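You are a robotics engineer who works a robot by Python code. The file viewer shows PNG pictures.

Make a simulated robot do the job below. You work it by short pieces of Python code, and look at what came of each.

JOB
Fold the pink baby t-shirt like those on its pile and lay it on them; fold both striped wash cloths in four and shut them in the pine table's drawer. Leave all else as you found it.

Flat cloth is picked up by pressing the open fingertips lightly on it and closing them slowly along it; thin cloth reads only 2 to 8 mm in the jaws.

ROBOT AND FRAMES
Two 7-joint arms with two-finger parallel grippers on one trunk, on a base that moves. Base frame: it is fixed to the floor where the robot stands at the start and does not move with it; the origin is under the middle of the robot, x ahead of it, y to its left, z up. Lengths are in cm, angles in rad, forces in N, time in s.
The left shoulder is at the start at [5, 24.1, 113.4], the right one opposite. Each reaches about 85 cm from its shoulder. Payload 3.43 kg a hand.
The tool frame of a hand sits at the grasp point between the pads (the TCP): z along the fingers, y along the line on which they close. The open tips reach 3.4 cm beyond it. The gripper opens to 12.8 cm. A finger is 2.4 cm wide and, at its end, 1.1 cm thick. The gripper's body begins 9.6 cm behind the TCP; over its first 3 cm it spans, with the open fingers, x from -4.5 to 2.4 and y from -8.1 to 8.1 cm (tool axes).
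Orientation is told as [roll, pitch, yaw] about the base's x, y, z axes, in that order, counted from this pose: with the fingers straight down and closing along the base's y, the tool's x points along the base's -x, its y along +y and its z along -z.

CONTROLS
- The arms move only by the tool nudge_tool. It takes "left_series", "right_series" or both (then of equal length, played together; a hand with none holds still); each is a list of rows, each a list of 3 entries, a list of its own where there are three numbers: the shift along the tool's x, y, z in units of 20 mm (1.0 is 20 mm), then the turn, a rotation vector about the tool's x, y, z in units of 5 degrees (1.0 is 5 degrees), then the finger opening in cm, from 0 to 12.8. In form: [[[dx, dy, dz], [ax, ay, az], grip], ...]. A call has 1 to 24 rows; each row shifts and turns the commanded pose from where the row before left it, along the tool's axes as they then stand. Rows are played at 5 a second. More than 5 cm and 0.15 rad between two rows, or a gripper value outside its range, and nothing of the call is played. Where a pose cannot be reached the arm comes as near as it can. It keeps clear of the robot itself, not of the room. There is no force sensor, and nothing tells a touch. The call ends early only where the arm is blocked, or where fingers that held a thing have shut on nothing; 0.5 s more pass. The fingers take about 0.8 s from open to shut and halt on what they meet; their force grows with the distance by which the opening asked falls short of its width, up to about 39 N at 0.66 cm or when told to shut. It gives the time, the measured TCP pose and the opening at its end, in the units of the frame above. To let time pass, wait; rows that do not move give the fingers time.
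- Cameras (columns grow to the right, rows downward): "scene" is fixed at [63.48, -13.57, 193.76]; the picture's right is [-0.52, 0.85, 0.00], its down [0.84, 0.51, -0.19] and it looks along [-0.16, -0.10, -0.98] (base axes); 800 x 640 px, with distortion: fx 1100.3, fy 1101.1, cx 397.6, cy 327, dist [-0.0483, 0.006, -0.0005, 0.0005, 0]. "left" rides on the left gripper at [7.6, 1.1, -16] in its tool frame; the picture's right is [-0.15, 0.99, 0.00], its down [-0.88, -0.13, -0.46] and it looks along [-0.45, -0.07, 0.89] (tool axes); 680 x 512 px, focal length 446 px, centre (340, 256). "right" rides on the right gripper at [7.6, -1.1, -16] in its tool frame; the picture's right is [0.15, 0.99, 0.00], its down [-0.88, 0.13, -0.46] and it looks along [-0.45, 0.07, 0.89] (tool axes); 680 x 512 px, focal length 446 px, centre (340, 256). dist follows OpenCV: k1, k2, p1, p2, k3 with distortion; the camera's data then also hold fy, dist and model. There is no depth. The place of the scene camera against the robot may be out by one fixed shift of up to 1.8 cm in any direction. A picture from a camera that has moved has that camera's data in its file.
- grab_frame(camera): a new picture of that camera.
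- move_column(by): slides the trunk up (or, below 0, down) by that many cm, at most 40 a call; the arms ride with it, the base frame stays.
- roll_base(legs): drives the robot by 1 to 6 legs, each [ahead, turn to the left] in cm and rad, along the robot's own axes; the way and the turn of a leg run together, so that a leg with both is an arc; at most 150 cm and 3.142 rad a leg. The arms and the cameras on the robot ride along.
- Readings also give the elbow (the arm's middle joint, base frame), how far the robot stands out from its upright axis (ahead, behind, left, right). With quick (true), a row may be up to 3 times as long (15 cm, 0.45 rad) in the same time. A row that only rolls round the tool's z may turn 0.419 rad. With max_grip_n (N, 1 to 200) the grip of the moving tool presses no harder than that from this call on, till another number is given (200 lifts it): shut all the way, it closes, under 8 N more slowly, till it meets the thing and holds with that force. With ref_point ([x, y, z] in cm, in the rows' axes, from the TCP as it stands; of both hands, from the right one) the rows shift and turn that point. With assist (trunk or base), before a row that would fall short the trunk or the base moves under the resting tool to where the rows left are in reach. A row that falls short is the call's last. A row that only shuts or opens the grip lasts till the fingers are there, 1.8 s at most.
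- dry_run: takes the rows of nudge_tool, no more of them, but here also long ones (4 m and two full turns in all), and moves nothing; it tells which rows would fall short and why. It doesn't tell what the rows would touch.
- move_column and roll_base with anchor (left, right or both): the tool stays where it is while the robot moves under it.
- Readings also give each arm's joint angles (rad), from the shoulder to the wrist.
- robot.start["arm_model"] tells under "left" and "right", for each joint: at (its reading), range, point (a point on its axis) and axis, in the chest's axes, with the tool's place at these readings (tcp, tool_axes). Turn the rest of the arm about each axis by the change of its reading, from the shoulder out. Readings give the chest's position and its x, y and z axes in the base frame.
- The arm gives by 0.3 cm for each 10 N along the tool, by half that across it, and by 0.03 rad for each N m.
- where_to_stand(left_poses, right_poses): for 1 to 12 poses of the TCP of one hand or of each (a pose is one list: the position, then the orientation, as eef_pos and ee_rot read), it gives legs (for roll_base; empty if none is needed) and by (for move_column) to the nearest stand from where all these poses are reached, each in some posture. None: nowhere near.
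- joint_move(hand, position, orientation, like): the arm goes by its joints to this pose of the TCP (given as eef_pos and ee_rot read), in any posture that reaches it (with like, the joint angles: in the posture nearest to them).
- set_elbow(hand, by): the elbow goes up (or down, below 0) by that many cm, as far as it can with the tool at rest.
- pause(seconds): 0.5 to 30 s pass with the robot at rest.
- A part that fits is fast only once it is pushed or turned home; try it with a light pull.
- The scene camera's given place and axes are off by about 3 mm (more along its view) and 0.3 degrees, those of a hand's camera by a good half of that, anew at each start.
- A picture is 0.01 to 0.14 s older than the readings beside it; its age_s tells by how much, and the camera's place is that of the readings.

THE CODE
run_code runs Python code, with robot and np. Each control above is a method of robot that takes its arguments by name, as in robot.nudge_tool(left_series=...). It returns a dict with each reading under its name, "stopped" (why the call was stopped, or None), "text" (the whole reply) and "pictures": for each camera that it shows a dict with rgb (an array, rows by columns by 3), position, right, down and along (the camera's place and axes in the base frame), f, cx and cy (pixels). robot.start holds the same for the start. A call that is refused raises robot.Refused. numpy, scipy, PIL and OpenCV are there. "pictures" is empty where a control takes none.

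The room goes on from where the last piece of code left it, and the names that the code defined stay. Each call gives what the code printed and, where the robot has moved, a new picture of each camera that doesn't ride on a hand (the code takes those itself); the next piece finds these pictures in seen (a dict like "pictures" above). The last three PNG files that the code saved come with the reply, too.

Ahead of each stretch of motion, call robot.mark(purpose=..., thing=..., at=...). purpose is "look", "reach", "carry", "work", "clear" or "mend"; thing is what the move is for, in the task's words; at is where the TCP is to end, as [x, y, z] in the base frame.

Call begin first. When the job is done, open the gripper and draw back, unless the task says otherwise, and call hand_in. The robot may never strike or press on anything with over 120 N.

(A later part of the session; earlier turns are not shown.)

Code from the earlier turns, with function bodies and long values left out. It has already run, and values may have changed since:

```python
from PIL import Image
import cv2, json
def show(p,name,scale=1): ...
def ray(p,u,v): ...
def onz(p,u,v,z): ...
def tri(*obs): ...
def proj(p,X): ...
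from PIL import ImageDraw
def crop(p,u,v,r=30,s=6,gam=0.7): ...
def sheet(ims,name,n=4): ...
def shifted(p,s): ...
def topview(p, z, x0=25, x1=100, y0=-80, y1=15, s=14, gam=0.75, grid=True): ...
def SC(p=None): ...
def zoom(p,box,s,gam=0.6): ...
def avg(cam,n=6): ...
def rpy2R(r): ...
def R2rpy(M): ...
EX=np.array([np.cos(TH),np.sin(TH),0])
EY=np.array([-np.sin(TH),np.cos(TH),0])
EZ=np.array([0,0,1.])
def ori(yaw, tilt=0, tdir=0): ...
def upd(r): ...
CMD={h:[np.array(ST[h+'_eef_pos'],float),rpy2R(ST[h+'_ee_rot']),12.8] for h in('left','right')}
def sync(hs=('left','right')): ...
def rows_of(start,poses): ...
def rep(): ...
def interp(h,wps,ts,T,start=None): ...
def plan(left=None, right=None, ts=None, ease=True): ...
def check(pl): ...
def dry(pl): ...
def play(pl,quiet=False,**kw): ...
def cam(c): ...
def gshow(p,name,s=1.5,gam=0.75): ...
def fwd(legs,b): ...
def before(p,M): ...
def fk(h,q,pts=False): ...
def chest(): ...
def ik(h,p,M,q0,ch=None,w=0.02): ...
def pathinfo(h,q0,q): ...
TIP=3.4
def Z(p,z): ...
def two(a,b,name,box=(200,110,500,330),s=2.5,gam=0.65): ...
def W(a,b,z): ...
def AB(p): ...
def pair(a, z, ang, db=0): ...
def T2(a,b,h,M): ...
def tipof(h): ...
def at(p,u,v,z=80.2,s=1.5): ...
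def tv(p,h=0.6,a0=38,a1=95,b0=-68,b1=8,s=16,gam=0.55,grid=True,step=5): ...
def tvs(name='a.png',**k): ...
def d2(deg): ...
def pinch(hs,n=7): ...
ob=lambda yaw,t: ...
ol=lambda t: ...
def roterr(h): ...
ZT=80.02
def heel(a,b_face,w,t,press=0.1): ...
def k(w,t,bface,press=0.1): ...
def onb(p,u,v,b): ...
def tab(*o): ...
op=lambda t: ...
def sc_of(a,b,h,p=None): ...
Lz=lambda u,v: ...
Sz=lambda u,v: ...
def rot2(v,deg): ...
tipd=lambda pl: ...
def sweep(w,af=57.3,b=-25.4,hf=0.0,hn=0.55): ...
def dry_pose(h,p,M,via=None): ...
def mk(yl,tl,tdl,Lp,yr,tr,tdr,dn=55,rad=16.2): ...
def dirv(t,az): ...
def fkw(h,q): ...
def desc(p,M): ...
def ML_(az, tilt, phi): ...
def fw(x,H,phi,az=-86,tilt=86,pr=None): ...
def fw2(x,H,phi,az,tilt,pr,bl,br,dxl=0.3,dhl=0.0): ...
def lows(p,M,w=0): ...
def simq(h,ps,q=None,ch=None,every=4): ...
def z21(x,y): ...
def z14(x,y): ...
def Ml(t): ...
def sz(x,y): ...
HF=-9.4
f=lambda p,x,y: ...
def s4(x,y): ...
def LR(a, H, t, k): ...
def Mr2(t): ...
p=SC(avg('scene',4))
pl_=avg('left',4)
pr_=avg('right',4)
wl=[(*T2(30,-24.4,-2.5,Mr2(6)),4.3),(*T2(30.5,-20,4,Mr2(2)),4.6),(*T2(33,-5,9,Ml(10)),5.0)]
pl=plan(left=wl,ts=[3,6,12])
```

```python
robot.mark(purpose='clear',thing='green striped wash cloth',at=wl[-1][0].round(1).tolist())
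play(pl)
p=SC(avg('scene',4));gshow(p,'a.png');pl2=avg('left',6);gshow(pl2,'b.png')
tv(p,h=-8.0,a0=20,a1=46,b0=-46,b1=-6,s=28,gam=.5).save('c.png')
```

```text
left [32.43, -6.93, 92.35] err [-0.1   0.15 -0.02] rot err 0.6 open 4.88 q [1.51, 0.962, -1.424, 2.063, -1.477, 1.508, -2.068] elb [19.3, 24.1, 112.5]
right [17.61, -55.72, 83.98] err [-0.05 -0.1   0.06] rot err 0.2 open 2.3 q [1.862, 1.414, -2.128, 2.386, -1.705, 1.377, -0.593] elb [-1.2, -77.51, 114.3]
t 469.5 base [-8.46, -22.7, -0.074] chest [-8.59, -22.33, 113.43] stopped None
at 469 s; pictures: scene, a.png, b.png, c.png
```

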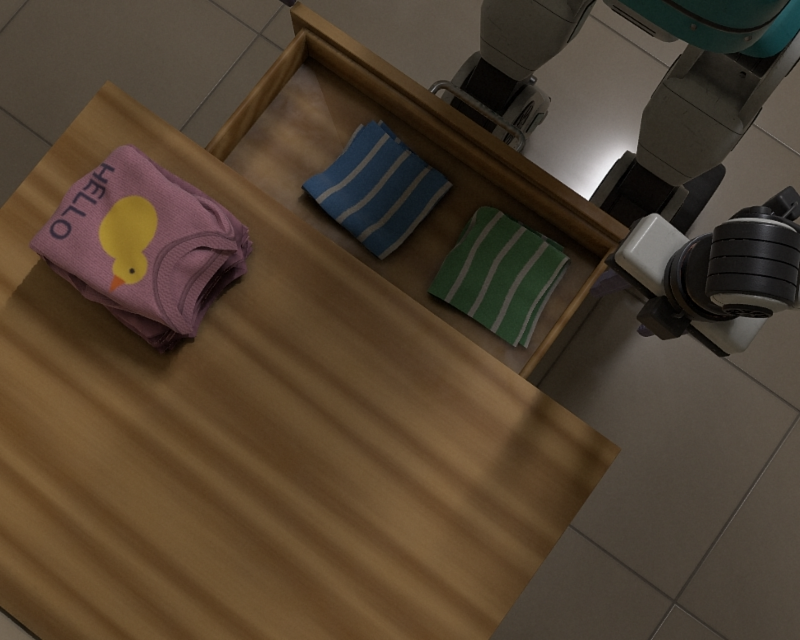

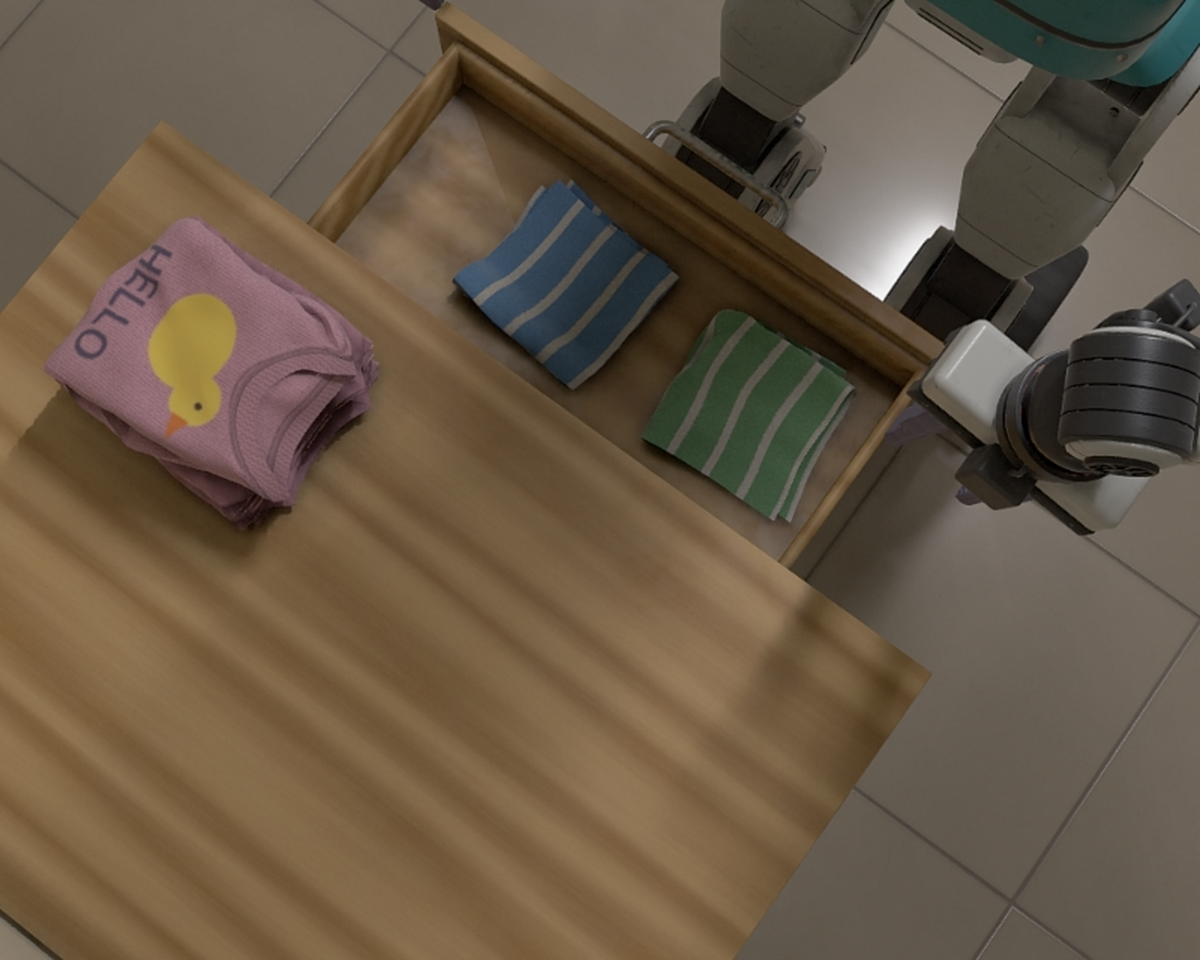

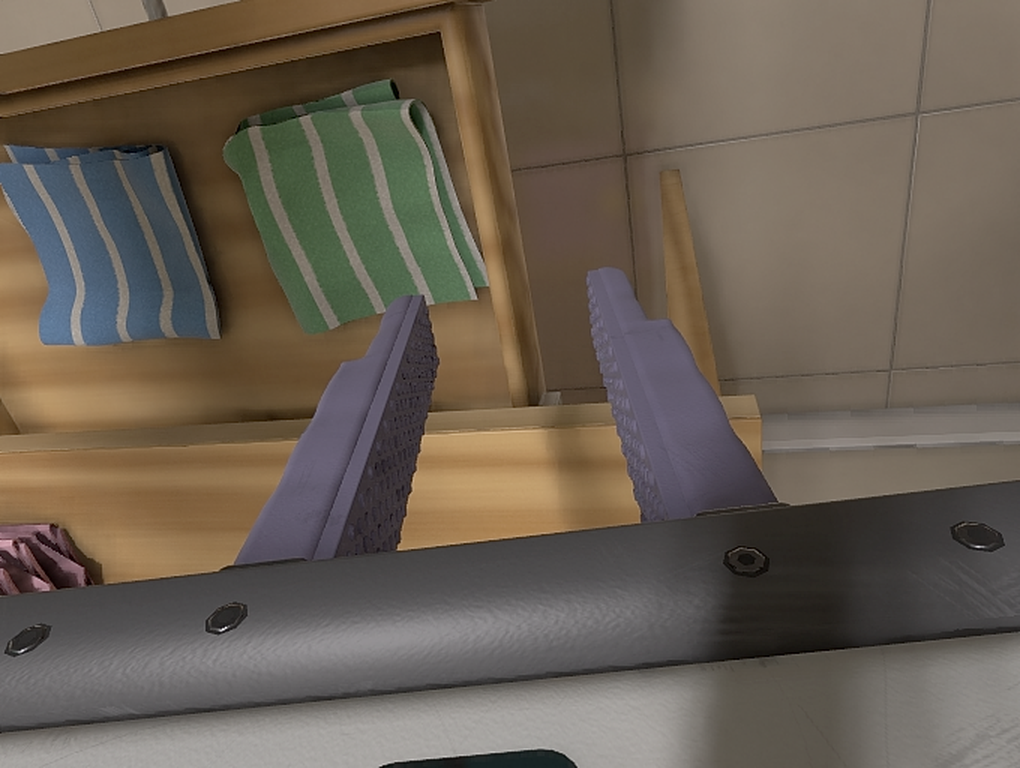

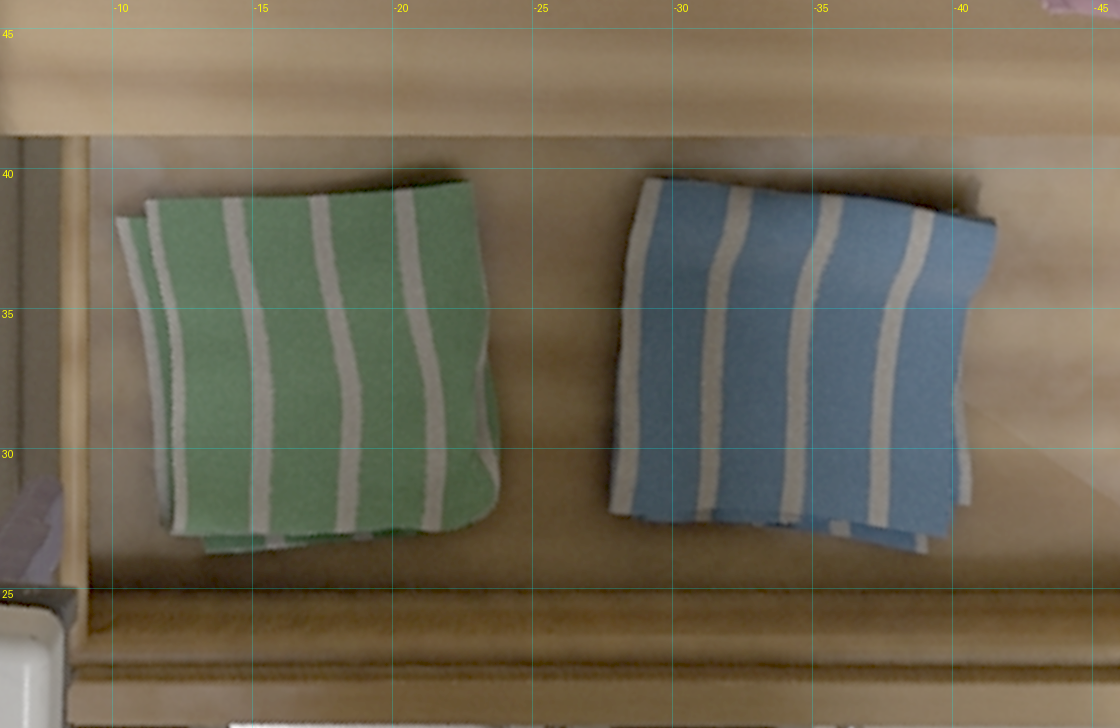

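```python
zoom(pl2,(130,40,350,240),5,gam=.6).save('a.png')
zoom(p,(420,195,580,355),7,gam=.5).save('b.png')
zoom(pl_,(320,70,630,360),4,gam=.5).save('c.png')
```

```text
at 469 s; pictures: a.png, b.png, c.png
```

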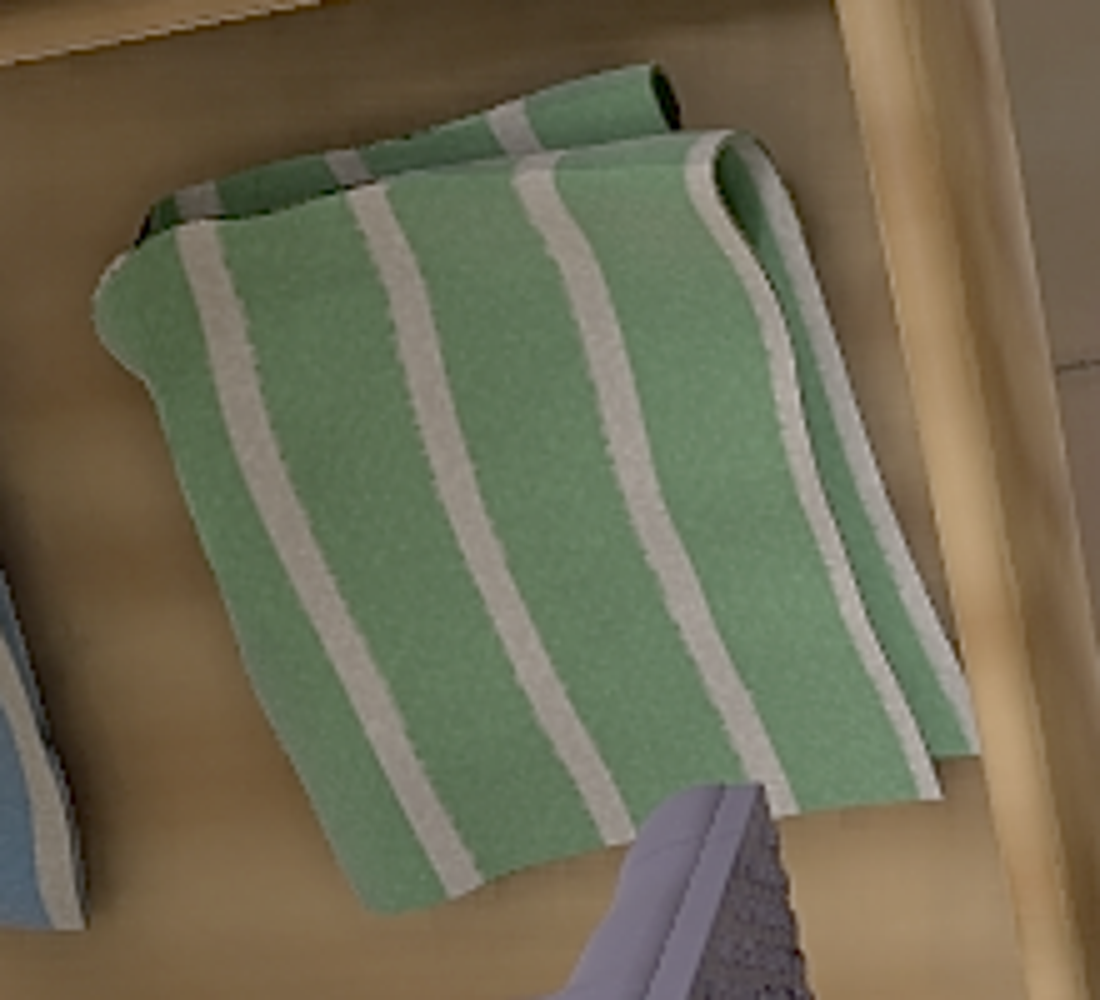

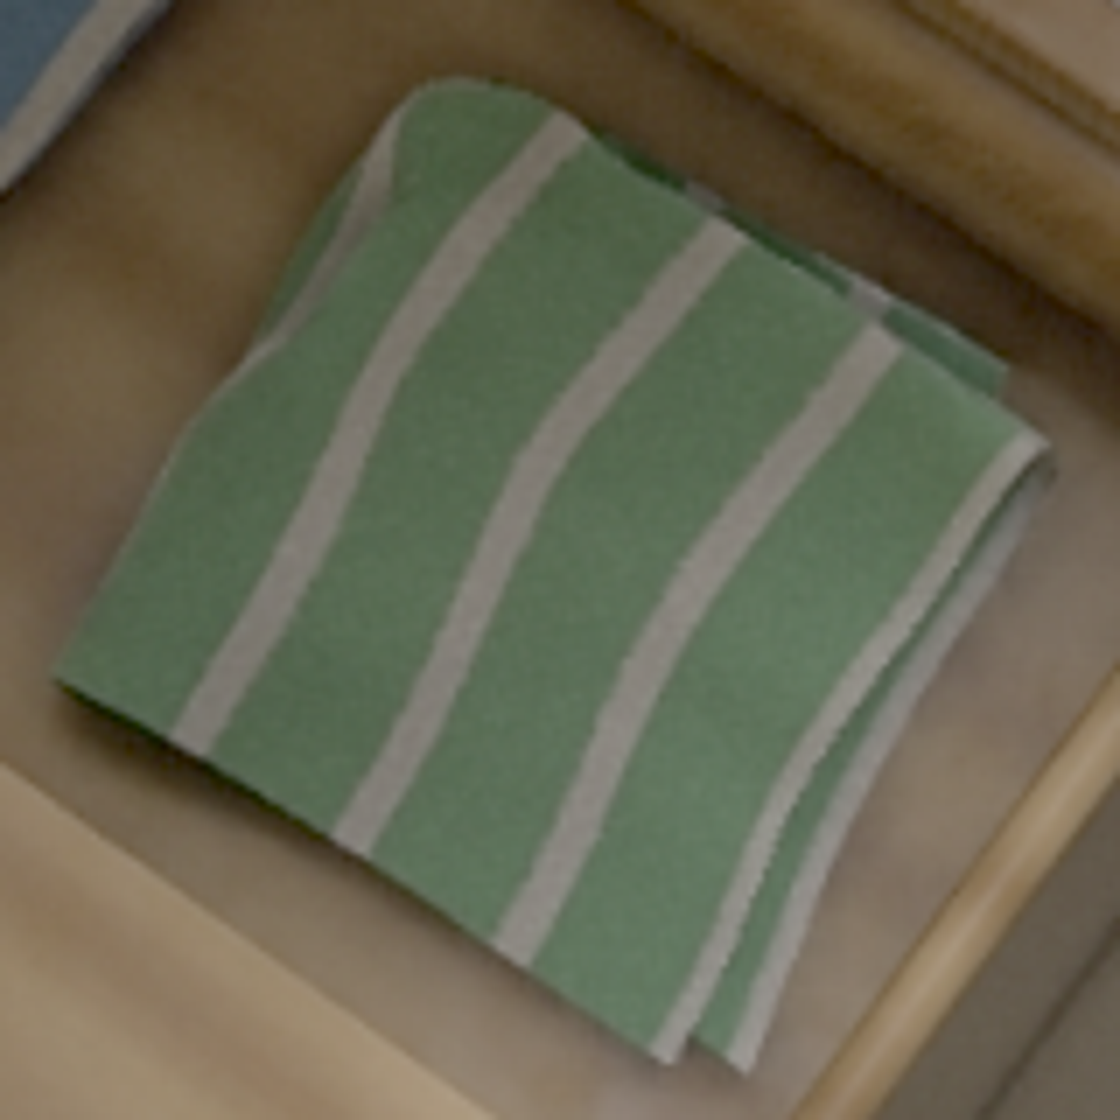

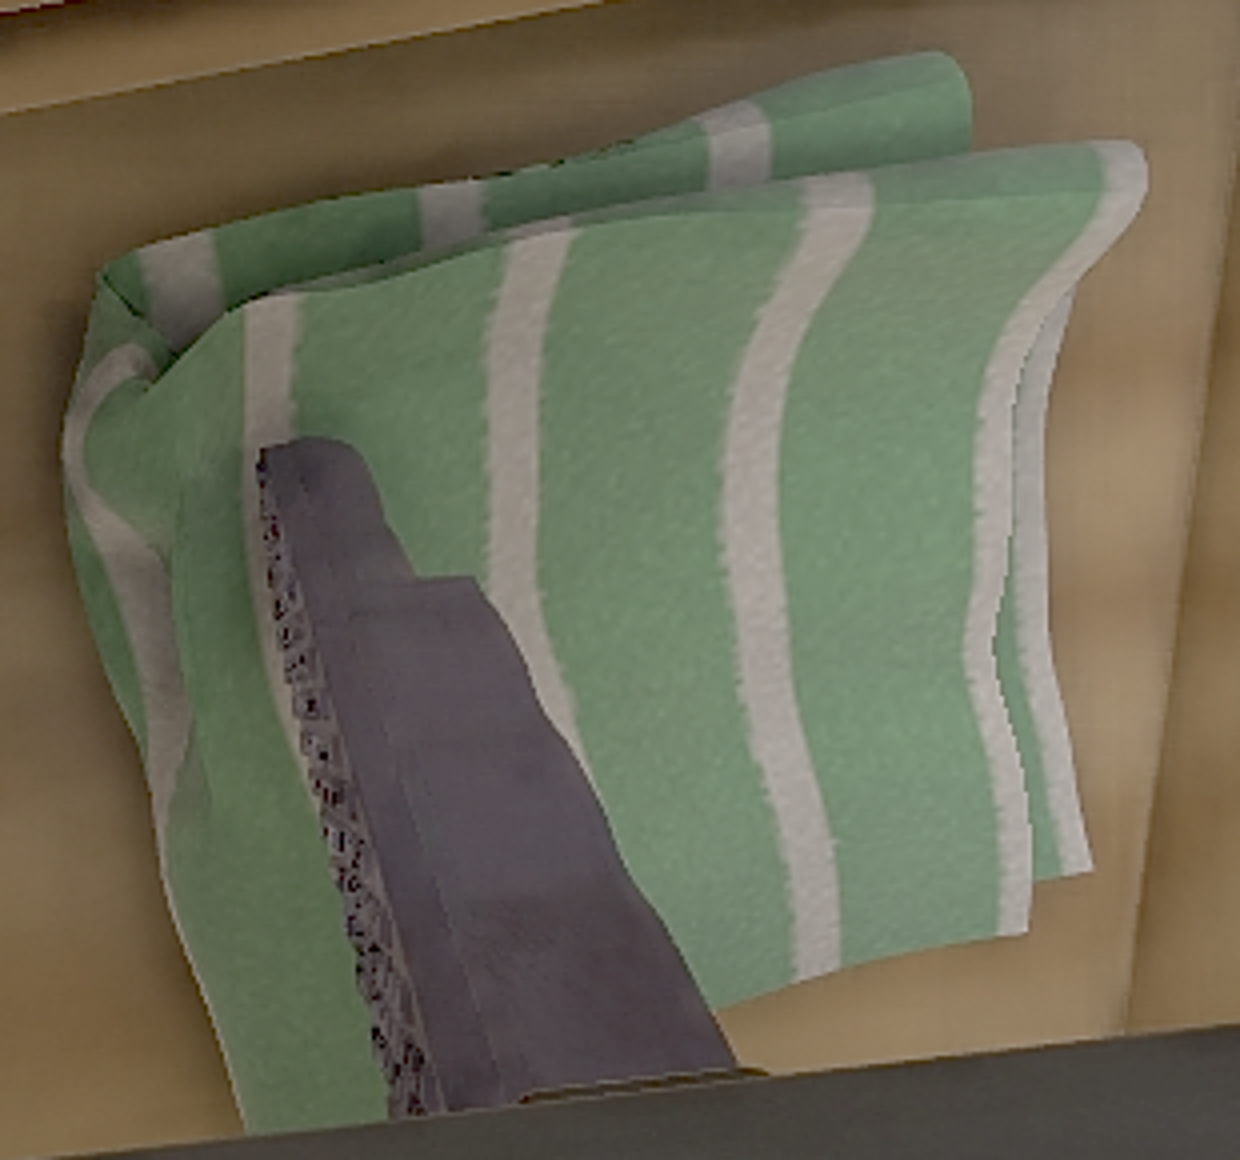

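```python
A=lambda x,y:(pl2,130+x/5-0.4,40+y/5-0.4)
B=lambda x,y:(p,420+x/7-0.43,195+y/7-0.43)
C=lambda x,y:(pl_,320+x/4-0.37,70+y/4-0.37)
print('top far-left',tab(A(943,798),B(672,1066),C(1028,932)), tab(A(943,798),C(1028,932)))
print('2nd far-left',tab(B(748,1076),C(1094,869)))
print('far stripe1',tab(A(778,816),B(513,955),C(816,976)),tab(A(778,816),C(816,976)))
print('far stripe2',tab(A(618,843),B(350,846)))
print('far stripe3',tab(A(464,890),B(190,746)))
print('far right',tab(A(375,910),B(55,678)))
print('near top-left',tab(A(722,135),B(1045,445),C(1143,165)))
print('near low-left',tab(A(655,68),B(1008,370),C(958,62)))
print('near stripe3',tab(A(197,222),B(568,120),C(272,298)))
# plane sweep between two left-camera views for the surface height
def samp(pic,X):
    uv=proj(pic,X).astype(np.float32);return cv2.remap(pic['rgb'],uv[...,0],uv[...,1],cv2.INTER_LINEAR).astype(float)
Aa,Bb=np.meshgrid(np.arange(40,26,-0.1),np.arange(-9.5,-25,-0.1),indexing='ij')
hs=np.arange(-9.6,-4.5,0.1);cost=[]
def feat(im): 
    g=im[...,0]/(im[...,1]+1e-3);return g
for h in hs:
    X=Aa[...,None]*EX+Bb[...,None]*EY+(ZT+h)*EZ
    g1=feat(samp(pl2,X));g2=feat(samp(pl_,X))
    cost.append(cv2.blur((g1-g2)**2,(31,9)))
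H=hs[np.argmin(cost,0)]
np.set_printoptions(linewidth=200)
print('b',Bb[0,25:120:15].round(1))
for i in range(10,135,10): print(round(Aa[i,0],1),(H[i,25:120:15]-HF).round(1))
```

```text
top far-left ([38.7, -11.2, -8.9], [0.02, 0.04, 0.06]) ([38.7, -11.2, -8.9], [0.04, 0.04])
2nd far-left ([38.0, -10.1, -9.2], [0.03, 0.03])
far stripe1 ([38.7, -14.3, -8.9], [0.03, 0.09, 0.08]) ([38.7, -14.4, -8.9], [0.03, 0.03])
far stripe2 ([38.8, -17.4, -8.6], [0.05, 0.05])
far stripe3 ([39.2, -20.4, -7.8], [0.04, 0.04])
far right ([39.5, -22.7, -8.3], [0.08, 0.08])
near top-left ([27.3, -12.0, -7.0], [0.16, 0.1, 0.12])
near low-left ([26.2, -13.3, -8.4], [0.08, 0.04, 0.06])
near stripe3 ([27.2, -21.4, -7.8], [0.08, 0.06, 0.06])
b [-12.  -13.5 -15.  -16.5 -18.  -19.5 -21. ]
39.0 [1.5 0.5 3.7 2.8 2.4 2.2 3. ]
38.0 [0.4 0.5 4.3 4.5 4.7 4.8 4.6]
37.0 [0.4 0.6 0.6 1.2 4.8 4.8 4.8]
36.0 [0.4 0.7 0.6 1.2 0.5 0.  1.8]
35.0 [0.4 0.6 0.6 4.3 1.  0.4 1.9]
34.0 [0.3 0.5 0.5 4.4 4.8 3.2 2.1]
33.0 [0.4 0.6 0.6 4.3 4.8 4.8 2. ]
32.0 [-0.2  0.7  0.6  0.6  4.5  4.8  2.3]
31.0 [0.5 0.7 0.5 0.5 0.8 4.4 1.8]
30.0 [0.5 0.7 0.6 0.6 0.9 2.8 1.8]
29.0 [0.8 1.  0.9 3.9 0.9 0.8 1.8]
28.0 [1.5 1.6 1.7 4.1 1.1 1.1 1.6]
27.0 [1.2 1.2 0.9 4.8 4.7 0.5 0.3]
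at 469 s; pictures: none, as the robot has not moved
```

```python
tv(p,h=-7.27,a0=14,a1=28,b0=-40,b1=-20,s=50,gam=.5,step=1).save('a.png')
wr=[(*T2(20.6,-43,0.5,ori(-90,0,0)),2.2),(*T2(18.7,-32.2,-1.3,ori(-90,8,0)),2.2),(*T2(18.3,-30.3,-4.5,ori(-90,12,0)),2.2),(*T2(19.25,-30.3,-9.0,ori(-90,12,0)),2.2)]
pl=plan(right=wr,ts=[4,8,11,15]);dry(pl);simq('right',pl['right'],every=2)
print([j['range'] for j in robot.start['arm_model']['right']['joints']] if 'joints' in robot.start['arm_model']['right'] else robot.start['arm_model']['right'])
```

```text
right 15 max step 3.8 cm 0.041 rad
every row is in reach
    right 1 [ 1.83  1.26 -2.11  2.44 -1.73  1.33 -0.38] 0.0
    right 3 [ 1.78  1.04 -2.07  2.49 -1.76  1.29 -0.12] 0.0
    right 5 [ 2.06  0.51 -2.34  2.49 -1.77  0.95  0.33] 0.31
    right 7 [ 1.93  0.25 -2.22  2.48 -1.93  1.05  0.69] 0.0
    right 9 [ 1.82  0.13 -2.24  2.44 -2.07  1.12  0.85] 0.0
    right 11 [ 1.75  0.1  -2.29  2.4  -2.17  1.13  0.89] 0.0
    right 13 [ 1.71  0.09 -2.34  2.35 -2.22  1.11  0.88] 0.0
    right 14 [ 1.69  0.09 -2.35  2.33 -2.24  1.1   0.88] 0.0
{'at': [-0.36669, 1.85947, 0.3749, 2.14187, -1.34687, 1.42332, -2.48238], 'range': [[-1.15192, 2.96706], [-0.40143, 2.56563], [-2.56563, 2.56563], [0.03491, 2.51327], [-2.86234, 2.86234], [-2.00713, 2.00713], [-3.00197, 3.00197]], 'point': [[5.0, -17.67, 0.0], [5.0, -24.11, 0.0], [5.95, -33.03, 2.47], [10.15, -53.62, 8.23], [18.9, -49.31, 7.24], [34.85, -36.95, 4.2], [34.84, -36.96, -1.3]], 'axis': [[0.0, -1.0, 0.0], [-0.9335, 0.0, 0.3586], [0.1021, -0.9586, 0.2657], [-0.0219, 0.2649, 0.964], [0.7816, 0.6058, -0.1487], [-0.6127, 0.7903, -0.0007], [-0.0009, -0.0016, -1.0]], 'slides': [False, False, False, False, False, False, False], 'tcp': [34.83, -36.99, -19.4], 'tool_axes': [[-1.0, -0.0004, 0.0009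], [-0.0004, 1.0, -0.0016], [-0.0009, -0.0016, -1.0]]}
at 469 s; pictures: scene, a.png
```

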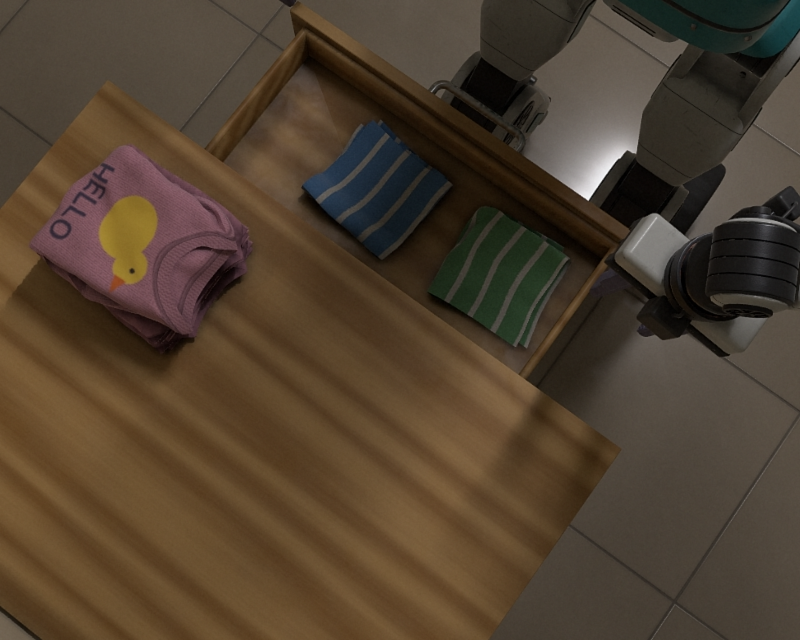

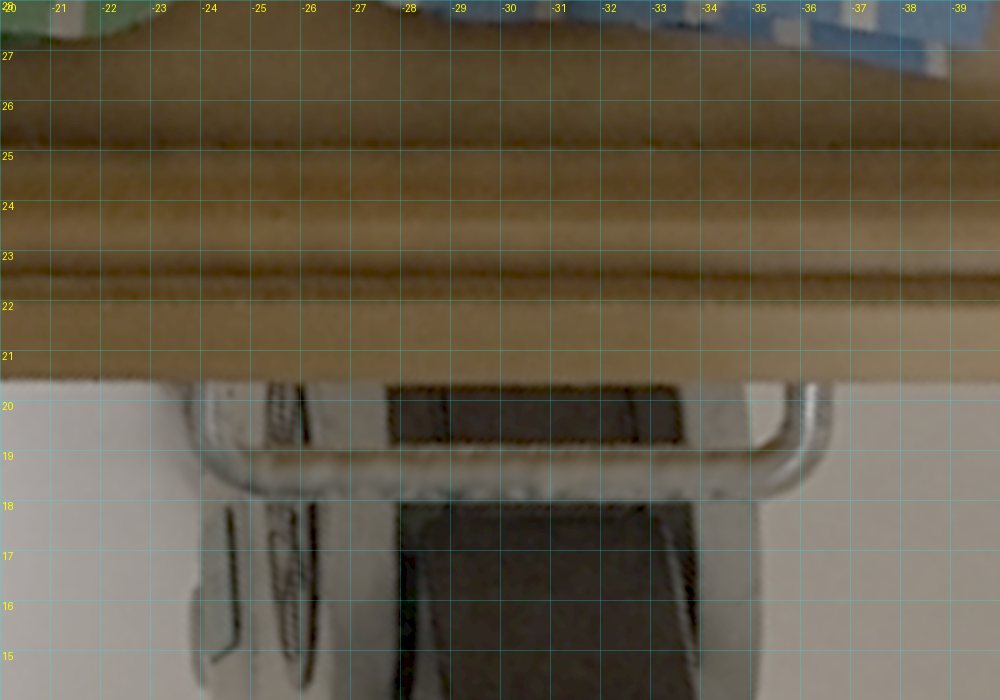

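```python
wr=[(*T2(21.6,-43,0.0,ori(-90,2,180)),2.3),(*T2(19.6,-33,-1.2,ori(-90,4,0)),2.3),(*T2(18.4,-30.3,-4.5,ori(-90,11,0)),2.3)]
pl=plan(right=wr,ts=[4,8,11]);dry(pl);simq('right',pl['right'],every=1)
for ps in pl['right']: print((AB(ps[0]+TIP*ps[1][:,2])-[0,0,ZT]).round(1))
```

```text
right 11 max step 3.5 cm 0.041 rad
every row is in reach
    right 0 [ 1.84  1.33 -2.12  2.4  -1.71  1.35 -0.5 ] 0.0
    right 1 [ 1.82  1.23 -2.11  2.42 -1.71  1.32 -0.39] 0.0
    right 2 [ 1.8   1.11 -2.09  2.42 -1.71  1.3  -0.27] 0.0
    right 3 [ 1.77  0.99 -2.06  2.42 -1.71  1.28 -0.14] 0.0
    right 4 [ 1.73  0.85 -2.03  2.43 -1.75  1.27  0.01] 0.0
    right 5 [ 1.7   0.7  -2.    2.43 -1.8   1.28  0.18] 0.0
    right 6 [ 1.66  0.57 -1.98  2.43 -1.85  1.3   0.33] 0.0
    right 7 [ 1.63  0.48 -1.97  2.43 -1.91  1.32  0.43] 0.0
    right 8 [ 1.59  0.41 -1.99  2.43 -1.99  1.35  0.53] 0.0
    right 9 [ 1.56  0.35 -2.02  2.43 -2.07  1.38  0.6 ] 0.0
    right 10 [ 1.52  0.31 -2.05  2.43 -2.14  1.41  0.66] 0.0
[ 22.1 -51.9   0.5]
[ 22.  -49.5   0.4]
[ 21.9 -46.7   0.2]
[ 21.7 -43.7   0. ]
[ 21.3 -40.5  -0.2]
[ 20.7 -37.1  -0.5]
[ 20.  -34.2  -0.9]
[ 19.4 -32.5  -1.4]
[ 19.  -31.4  -2.4]
[ 18.7 -30.6  -3.5]
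[ 18.4 -30.3  -4.5]
at 469 s; pictures: scene
```

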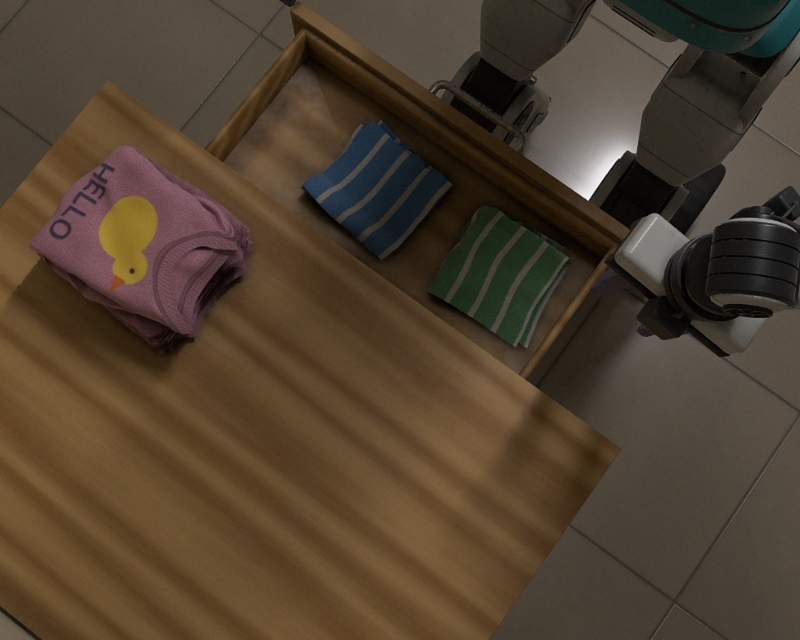

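```python
robot.mark(purpose='reach',thing="pine table's drawer handle",at=T2(19.25,-30.3,-9.0,ori(-90,12,0))[0].round(1).tolist())
play(pl)
pr2=avg('right',4);gshow(pr2,'b.png')
im=Image.open('b.png');d=ImageDraw.Draw(im)
for a_ in (18.9,):
    uv=proj(pr2,np.array([W(a_,b_,72.75) for b_ in np.linspace(-25.5,-35,8)]))*1.5
    for u,v in uv: d.ellipse([u-3,v-3,u+3,v+3],outline='red')
im.save('b.png');print(tipof('right'))
```

```text
left [32.42, -6.95, 92.34] err [-0.11  0.13 -0.03] rot err 0.4 open 4.88 q [1.51, 0.958, -1.426, 2.063, -1.478, 1.511, -2.065] elb [19.4, 24.0, 112.5]
right [15.1, -31.76, 78.84] err [-0.13 -0.12 -0.02] rot err 0.3 open 2.3 q [1.534, 0.307, -2.059, 2.429, -2.14, 1.396, 0.667] elb [23.9, -56.7, 111.4]
t 472.1 base [-8.46, -22.7, -0.074] chest [-8.59, -22.34, 113.41] stopped None
[ 18.27 -30.43  -4.52]
at 472 s; pictures: scene, b.png
```

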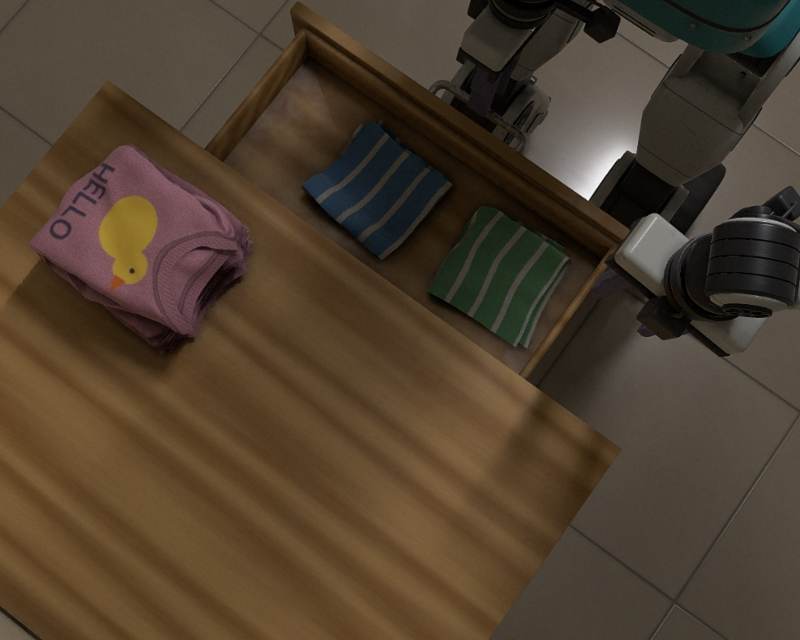

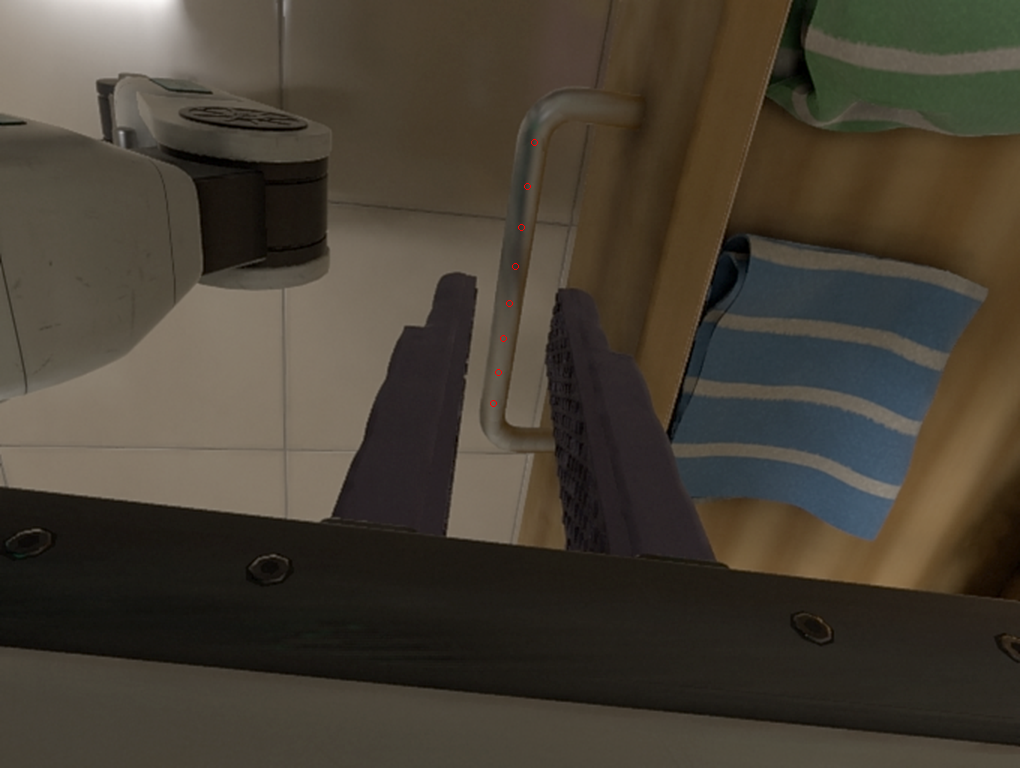

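```python
g0=T2(19.35,-30.3,-9.0,ori(-90,13,0))
pl=plan(right=[(*g0,2.2)],ts=[4])
pl['right'].append((g0[0].copy(),g0[1].copy(),0.0))
play(pl);print(tipof('right'))
g1=T2(38.3,-30.3,-9.0,ori(-90,14,0));g2=T2(40.4,-30.3,-9.0,ori(-90,14,0))
pl=plan(right=[(*g1,0.0),(*g2,0.0)],ts=[14,18]);dry(pl);simq('right',pl['right'],every=3)
print([round(float((AB(ps[0]+TIP*ps[1][:,2]))[0]),1) for ps in pl['right']])
```

```text
left [32.42, -6.94, 92.33] err [-0.11  0.14 -0.04] rot err 0.4 open 4.88 q [1.51, 0.958, -1.426, 2.063, -1.48, 1.51, -2.065] elb [19.4, 24.0, 112.6]
right [15.96, -31.82, 74.36] err [-0.1  -0.11  0.03] rot err 0.5 open 0.97 q [1.452, 0.272, -2.175, 2.337, -2.3, 1.36, 0.682] elb [23.9, -55.7, 108.7]
t 474.0 base [-8.46, -22.7, -0.074] chest [-8.59, -22.33, 113.46] stopped None
[ 19.24 -30.44  -8.98]
right 18 max step 1.7 cm 0.001 rad
every row is in reach
    right 2 [ 1.51  0.33 -2.16  2.24 -2.24  1.26  0.54] 0.0
    right 5 [ 1.55  0.36 -2.14  2.11 -2.16  1.17  0.38] 0.0
    right 8 [ 1.57  0.37 -2.13  1.97 -2.08  1.1   0.23] 0.0
    right 11 [ 1.57  0.36 -2.11  1.85 -2.02  1.06  0.11] 0.0
    right 14 [ 1.57  0.35 -2.1   1.78 -1.98  1.04  0.04] 0.0
    right 17 [ 1.57  0.34 -2.1   1.74 -1.95  1.03  0.  ] 0.0
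[20.7, 22.2, 23.8, 25.5, 27.2, 28.9, 30.6, 32.1, 33.6, 35.0, 36.1, 37.2, 38.0, 38.8, 39.3, 39.8, 40.1, 40.4]
at 474 s; pictures: scene
```

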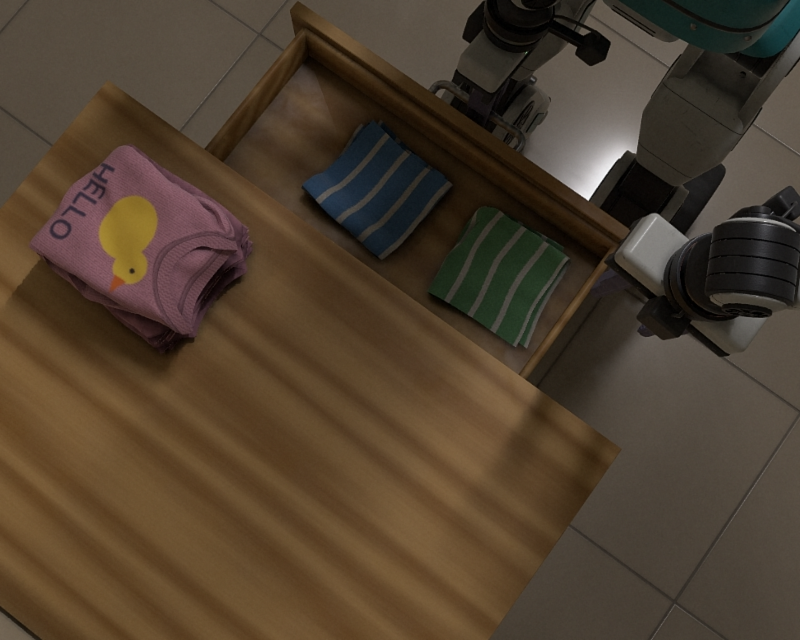

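```python
g2=T2(40.65,-30.3,-9.0,ori(-90,14,0))
pl=plan(right=[(*g1,0.0),(*g2,0.0)],ts=[14,18])
robot.mark(purpose='work',thing="pine table's drawer",at=g2[0].round(1).tolist())
play(pl);print(tipof('right'))
pr3=avg('right',4);gshow(pr3,'b.png');pl3=avg('left',4);gshow(pl3,'c.png')
```

```text
left [32.39, -6.94, 92.36] err [-0.14  0.14 -0.01] rot err 0.4 open 4.88 q [1.506, 0.96, -1.429, 2.063, -1.484, 1.506, -2.065] elb [19.4, 24.1, 112.7]
right [36.82, -33.56, 74.35] err [-0.41 -0.12  0.03] rot err 0.9 open 0.97 q [1.562, 0.349, -2.096, 1.731, -1.937, 1.03, -0.026] elb [23.5, -57.9, 112.4]
t 477.9 base [-8.45, -22.7, -0.074] chest [-8.63, -22.34, 113.67] stopped None
[ 40.2  -30.45  -8.98]
at 478 s; pictures: scene, b.png, c.png
```

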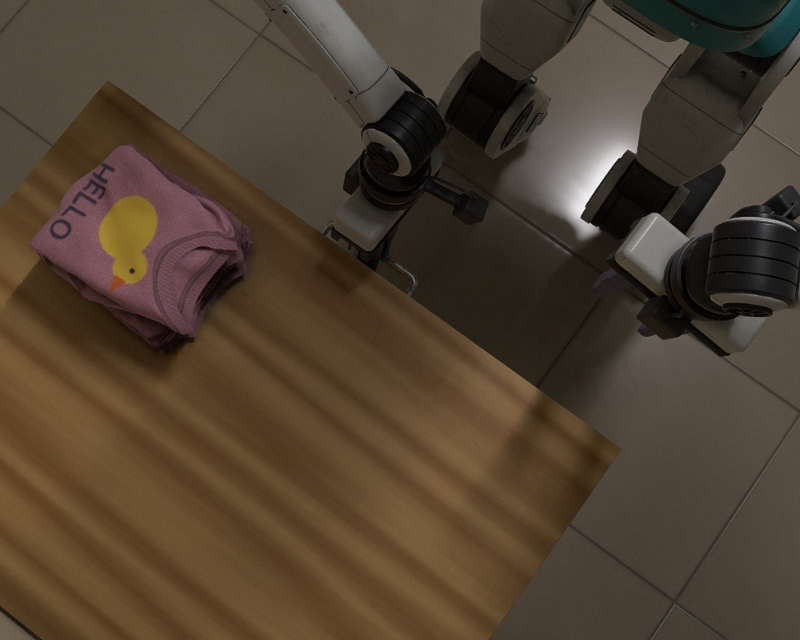

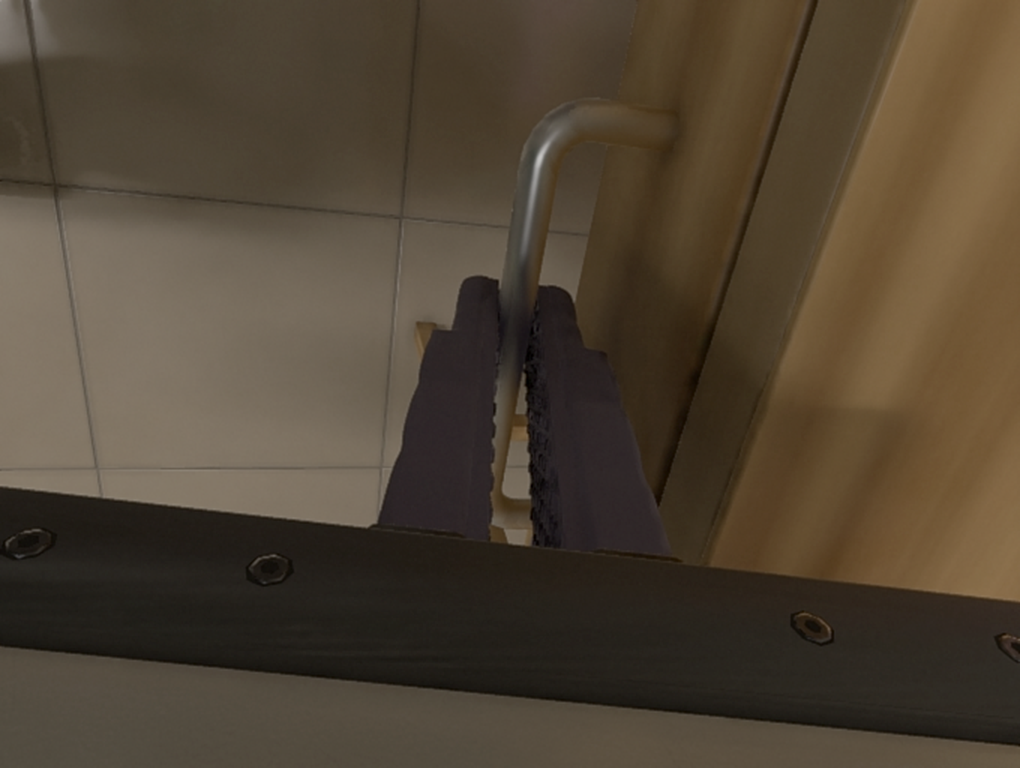

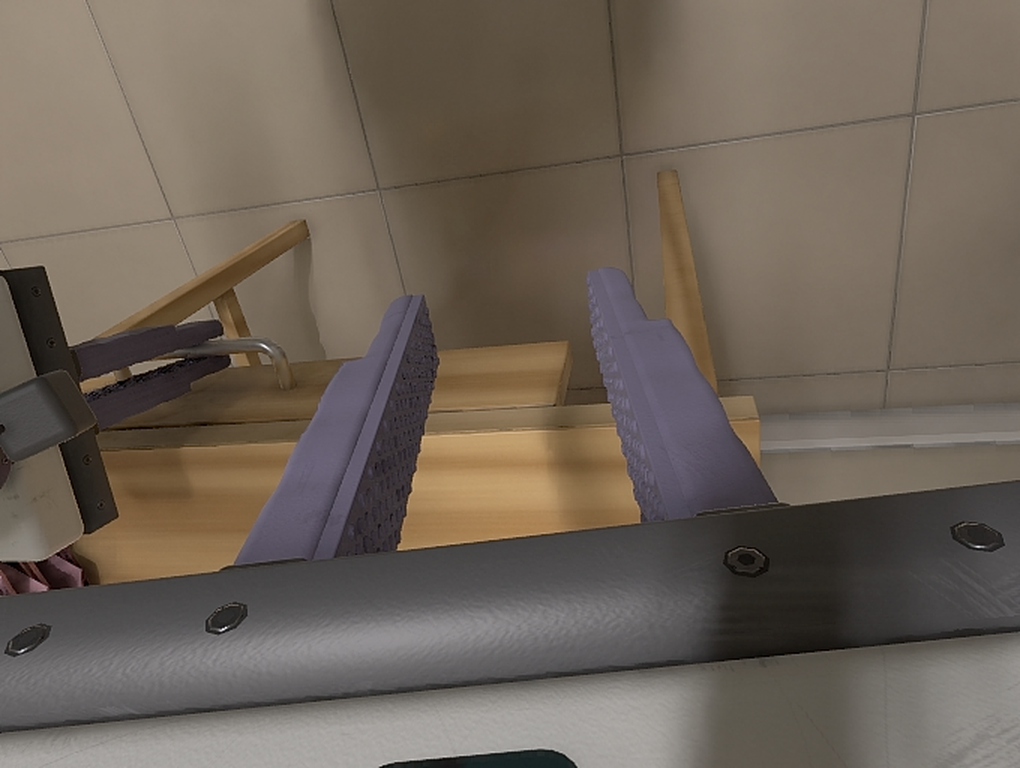

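```python
M14=ori(-90,14,0);t0=np.array([40.3,-30.3,-9.0]);dv=dirv(14,0)
t1=t0-4.5*dv
wr=[(*T2(*t1,M14),2.1),(*T2(35.5,-31,1.0,ori(-90,12,0)),2.6),(*T2(30,-35,9,ori(-90,6,0)),6.0)]
o=T2(*t0,M14)
robot.mark(purpose='clear',thing="pine table's drawer",at=wr[-1][0].round(1).tolist())
old=CMD['right'];CMD['right']=[o[0].copy(),o[1].copy(),2.1]
pl=plan(right=wr,ts=[4,7,11]);CMD['right']=old
pl['right']=[(o[0],o[1],2.1)]*3+pl['right']
check(pl);simq('right',pl['right'],every=3)
print([(AB(ps[0]+TIP*ps[1][:,2])-[0,0,ZT]).round(1).tolist()+[round(float(ps[2]),2)] for ps in pl['right']])
play(pl)
p=SC(avg('scene',4));gshow(p,'a.png');pr4=avg('right',4);gshow(pr4,'b.png')
s0=robot.start['pictures']['scene'];gshow(s0,'c.png')
```

```text
right 14 max step 2.9 cm 0.029 rad
    right 2 [ 1.56  0.34 -2.1   1.74 -1.96  1.03  0.  ] 0.0
    right 5 [ 1.61  0.36 -2.08  1.8  -1.92  1.07  0.01] 0.0
    right 8 [ 1.73  0.43 -2.02  1.96 -1.82  1.16  0.03] 0.0
    right 11 [ 1.87  0.55 -1.93  2.13 -1.61  1.27 -0.  ] 0.0
    right 13 [ 1.94  0.64 -1.88  2.2  -1.48  1.33 -0.06] 0.0
[[40.3, -30.3, -9.0, 2.1], [40.3, -30.3, -9.0, 2.1], [40.3, -30.3, -9.0, 2.1], [40.2, -30.3, -8.5, 2.1], [40.1, -30.2, -7.6, 2.1], [39.8, -30.3, -6.5, 2.1], [39.3, -30.3, -5.0, 2.1], [38.4, -30.4, -3.2, 2.25], [36.8, -30.7, -0.8, 2.45], [35.1, -31.1, 1.5, 2.83], [33.6, -31.8, 3.7, 3.78], [32.2, -32.9, 5.7, 4.64], [31.0, -34.0, 7.5, 5.38], [30.0, -35.0, 9.0, 6.0]]
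left [32.43, -6.93, 92.32] err [-0.1   0.15 -0.05] rot err 0.3 open 4.88 q [1.51, 0.958, -1.426, 2.063, -1.478, 1.511, -2.065] elb [19.4, 24.0, 112.5]
right [26.64, -37.33, 92.45] err [-0.06 -0.04  0.05] rot err 0.3 open 5.97 q [1.96, 0.644, -1.89, 2.197, -1.463, 1.323, -0.063] elb [17.5, -65.6, 122.7]
t 481.2 base [-8.46, -22.7, -0.074] chest [-8.57, -22.33, 113.41] stopped None
at 481 s; pictures: scene, a.png, b.png, c.png
```

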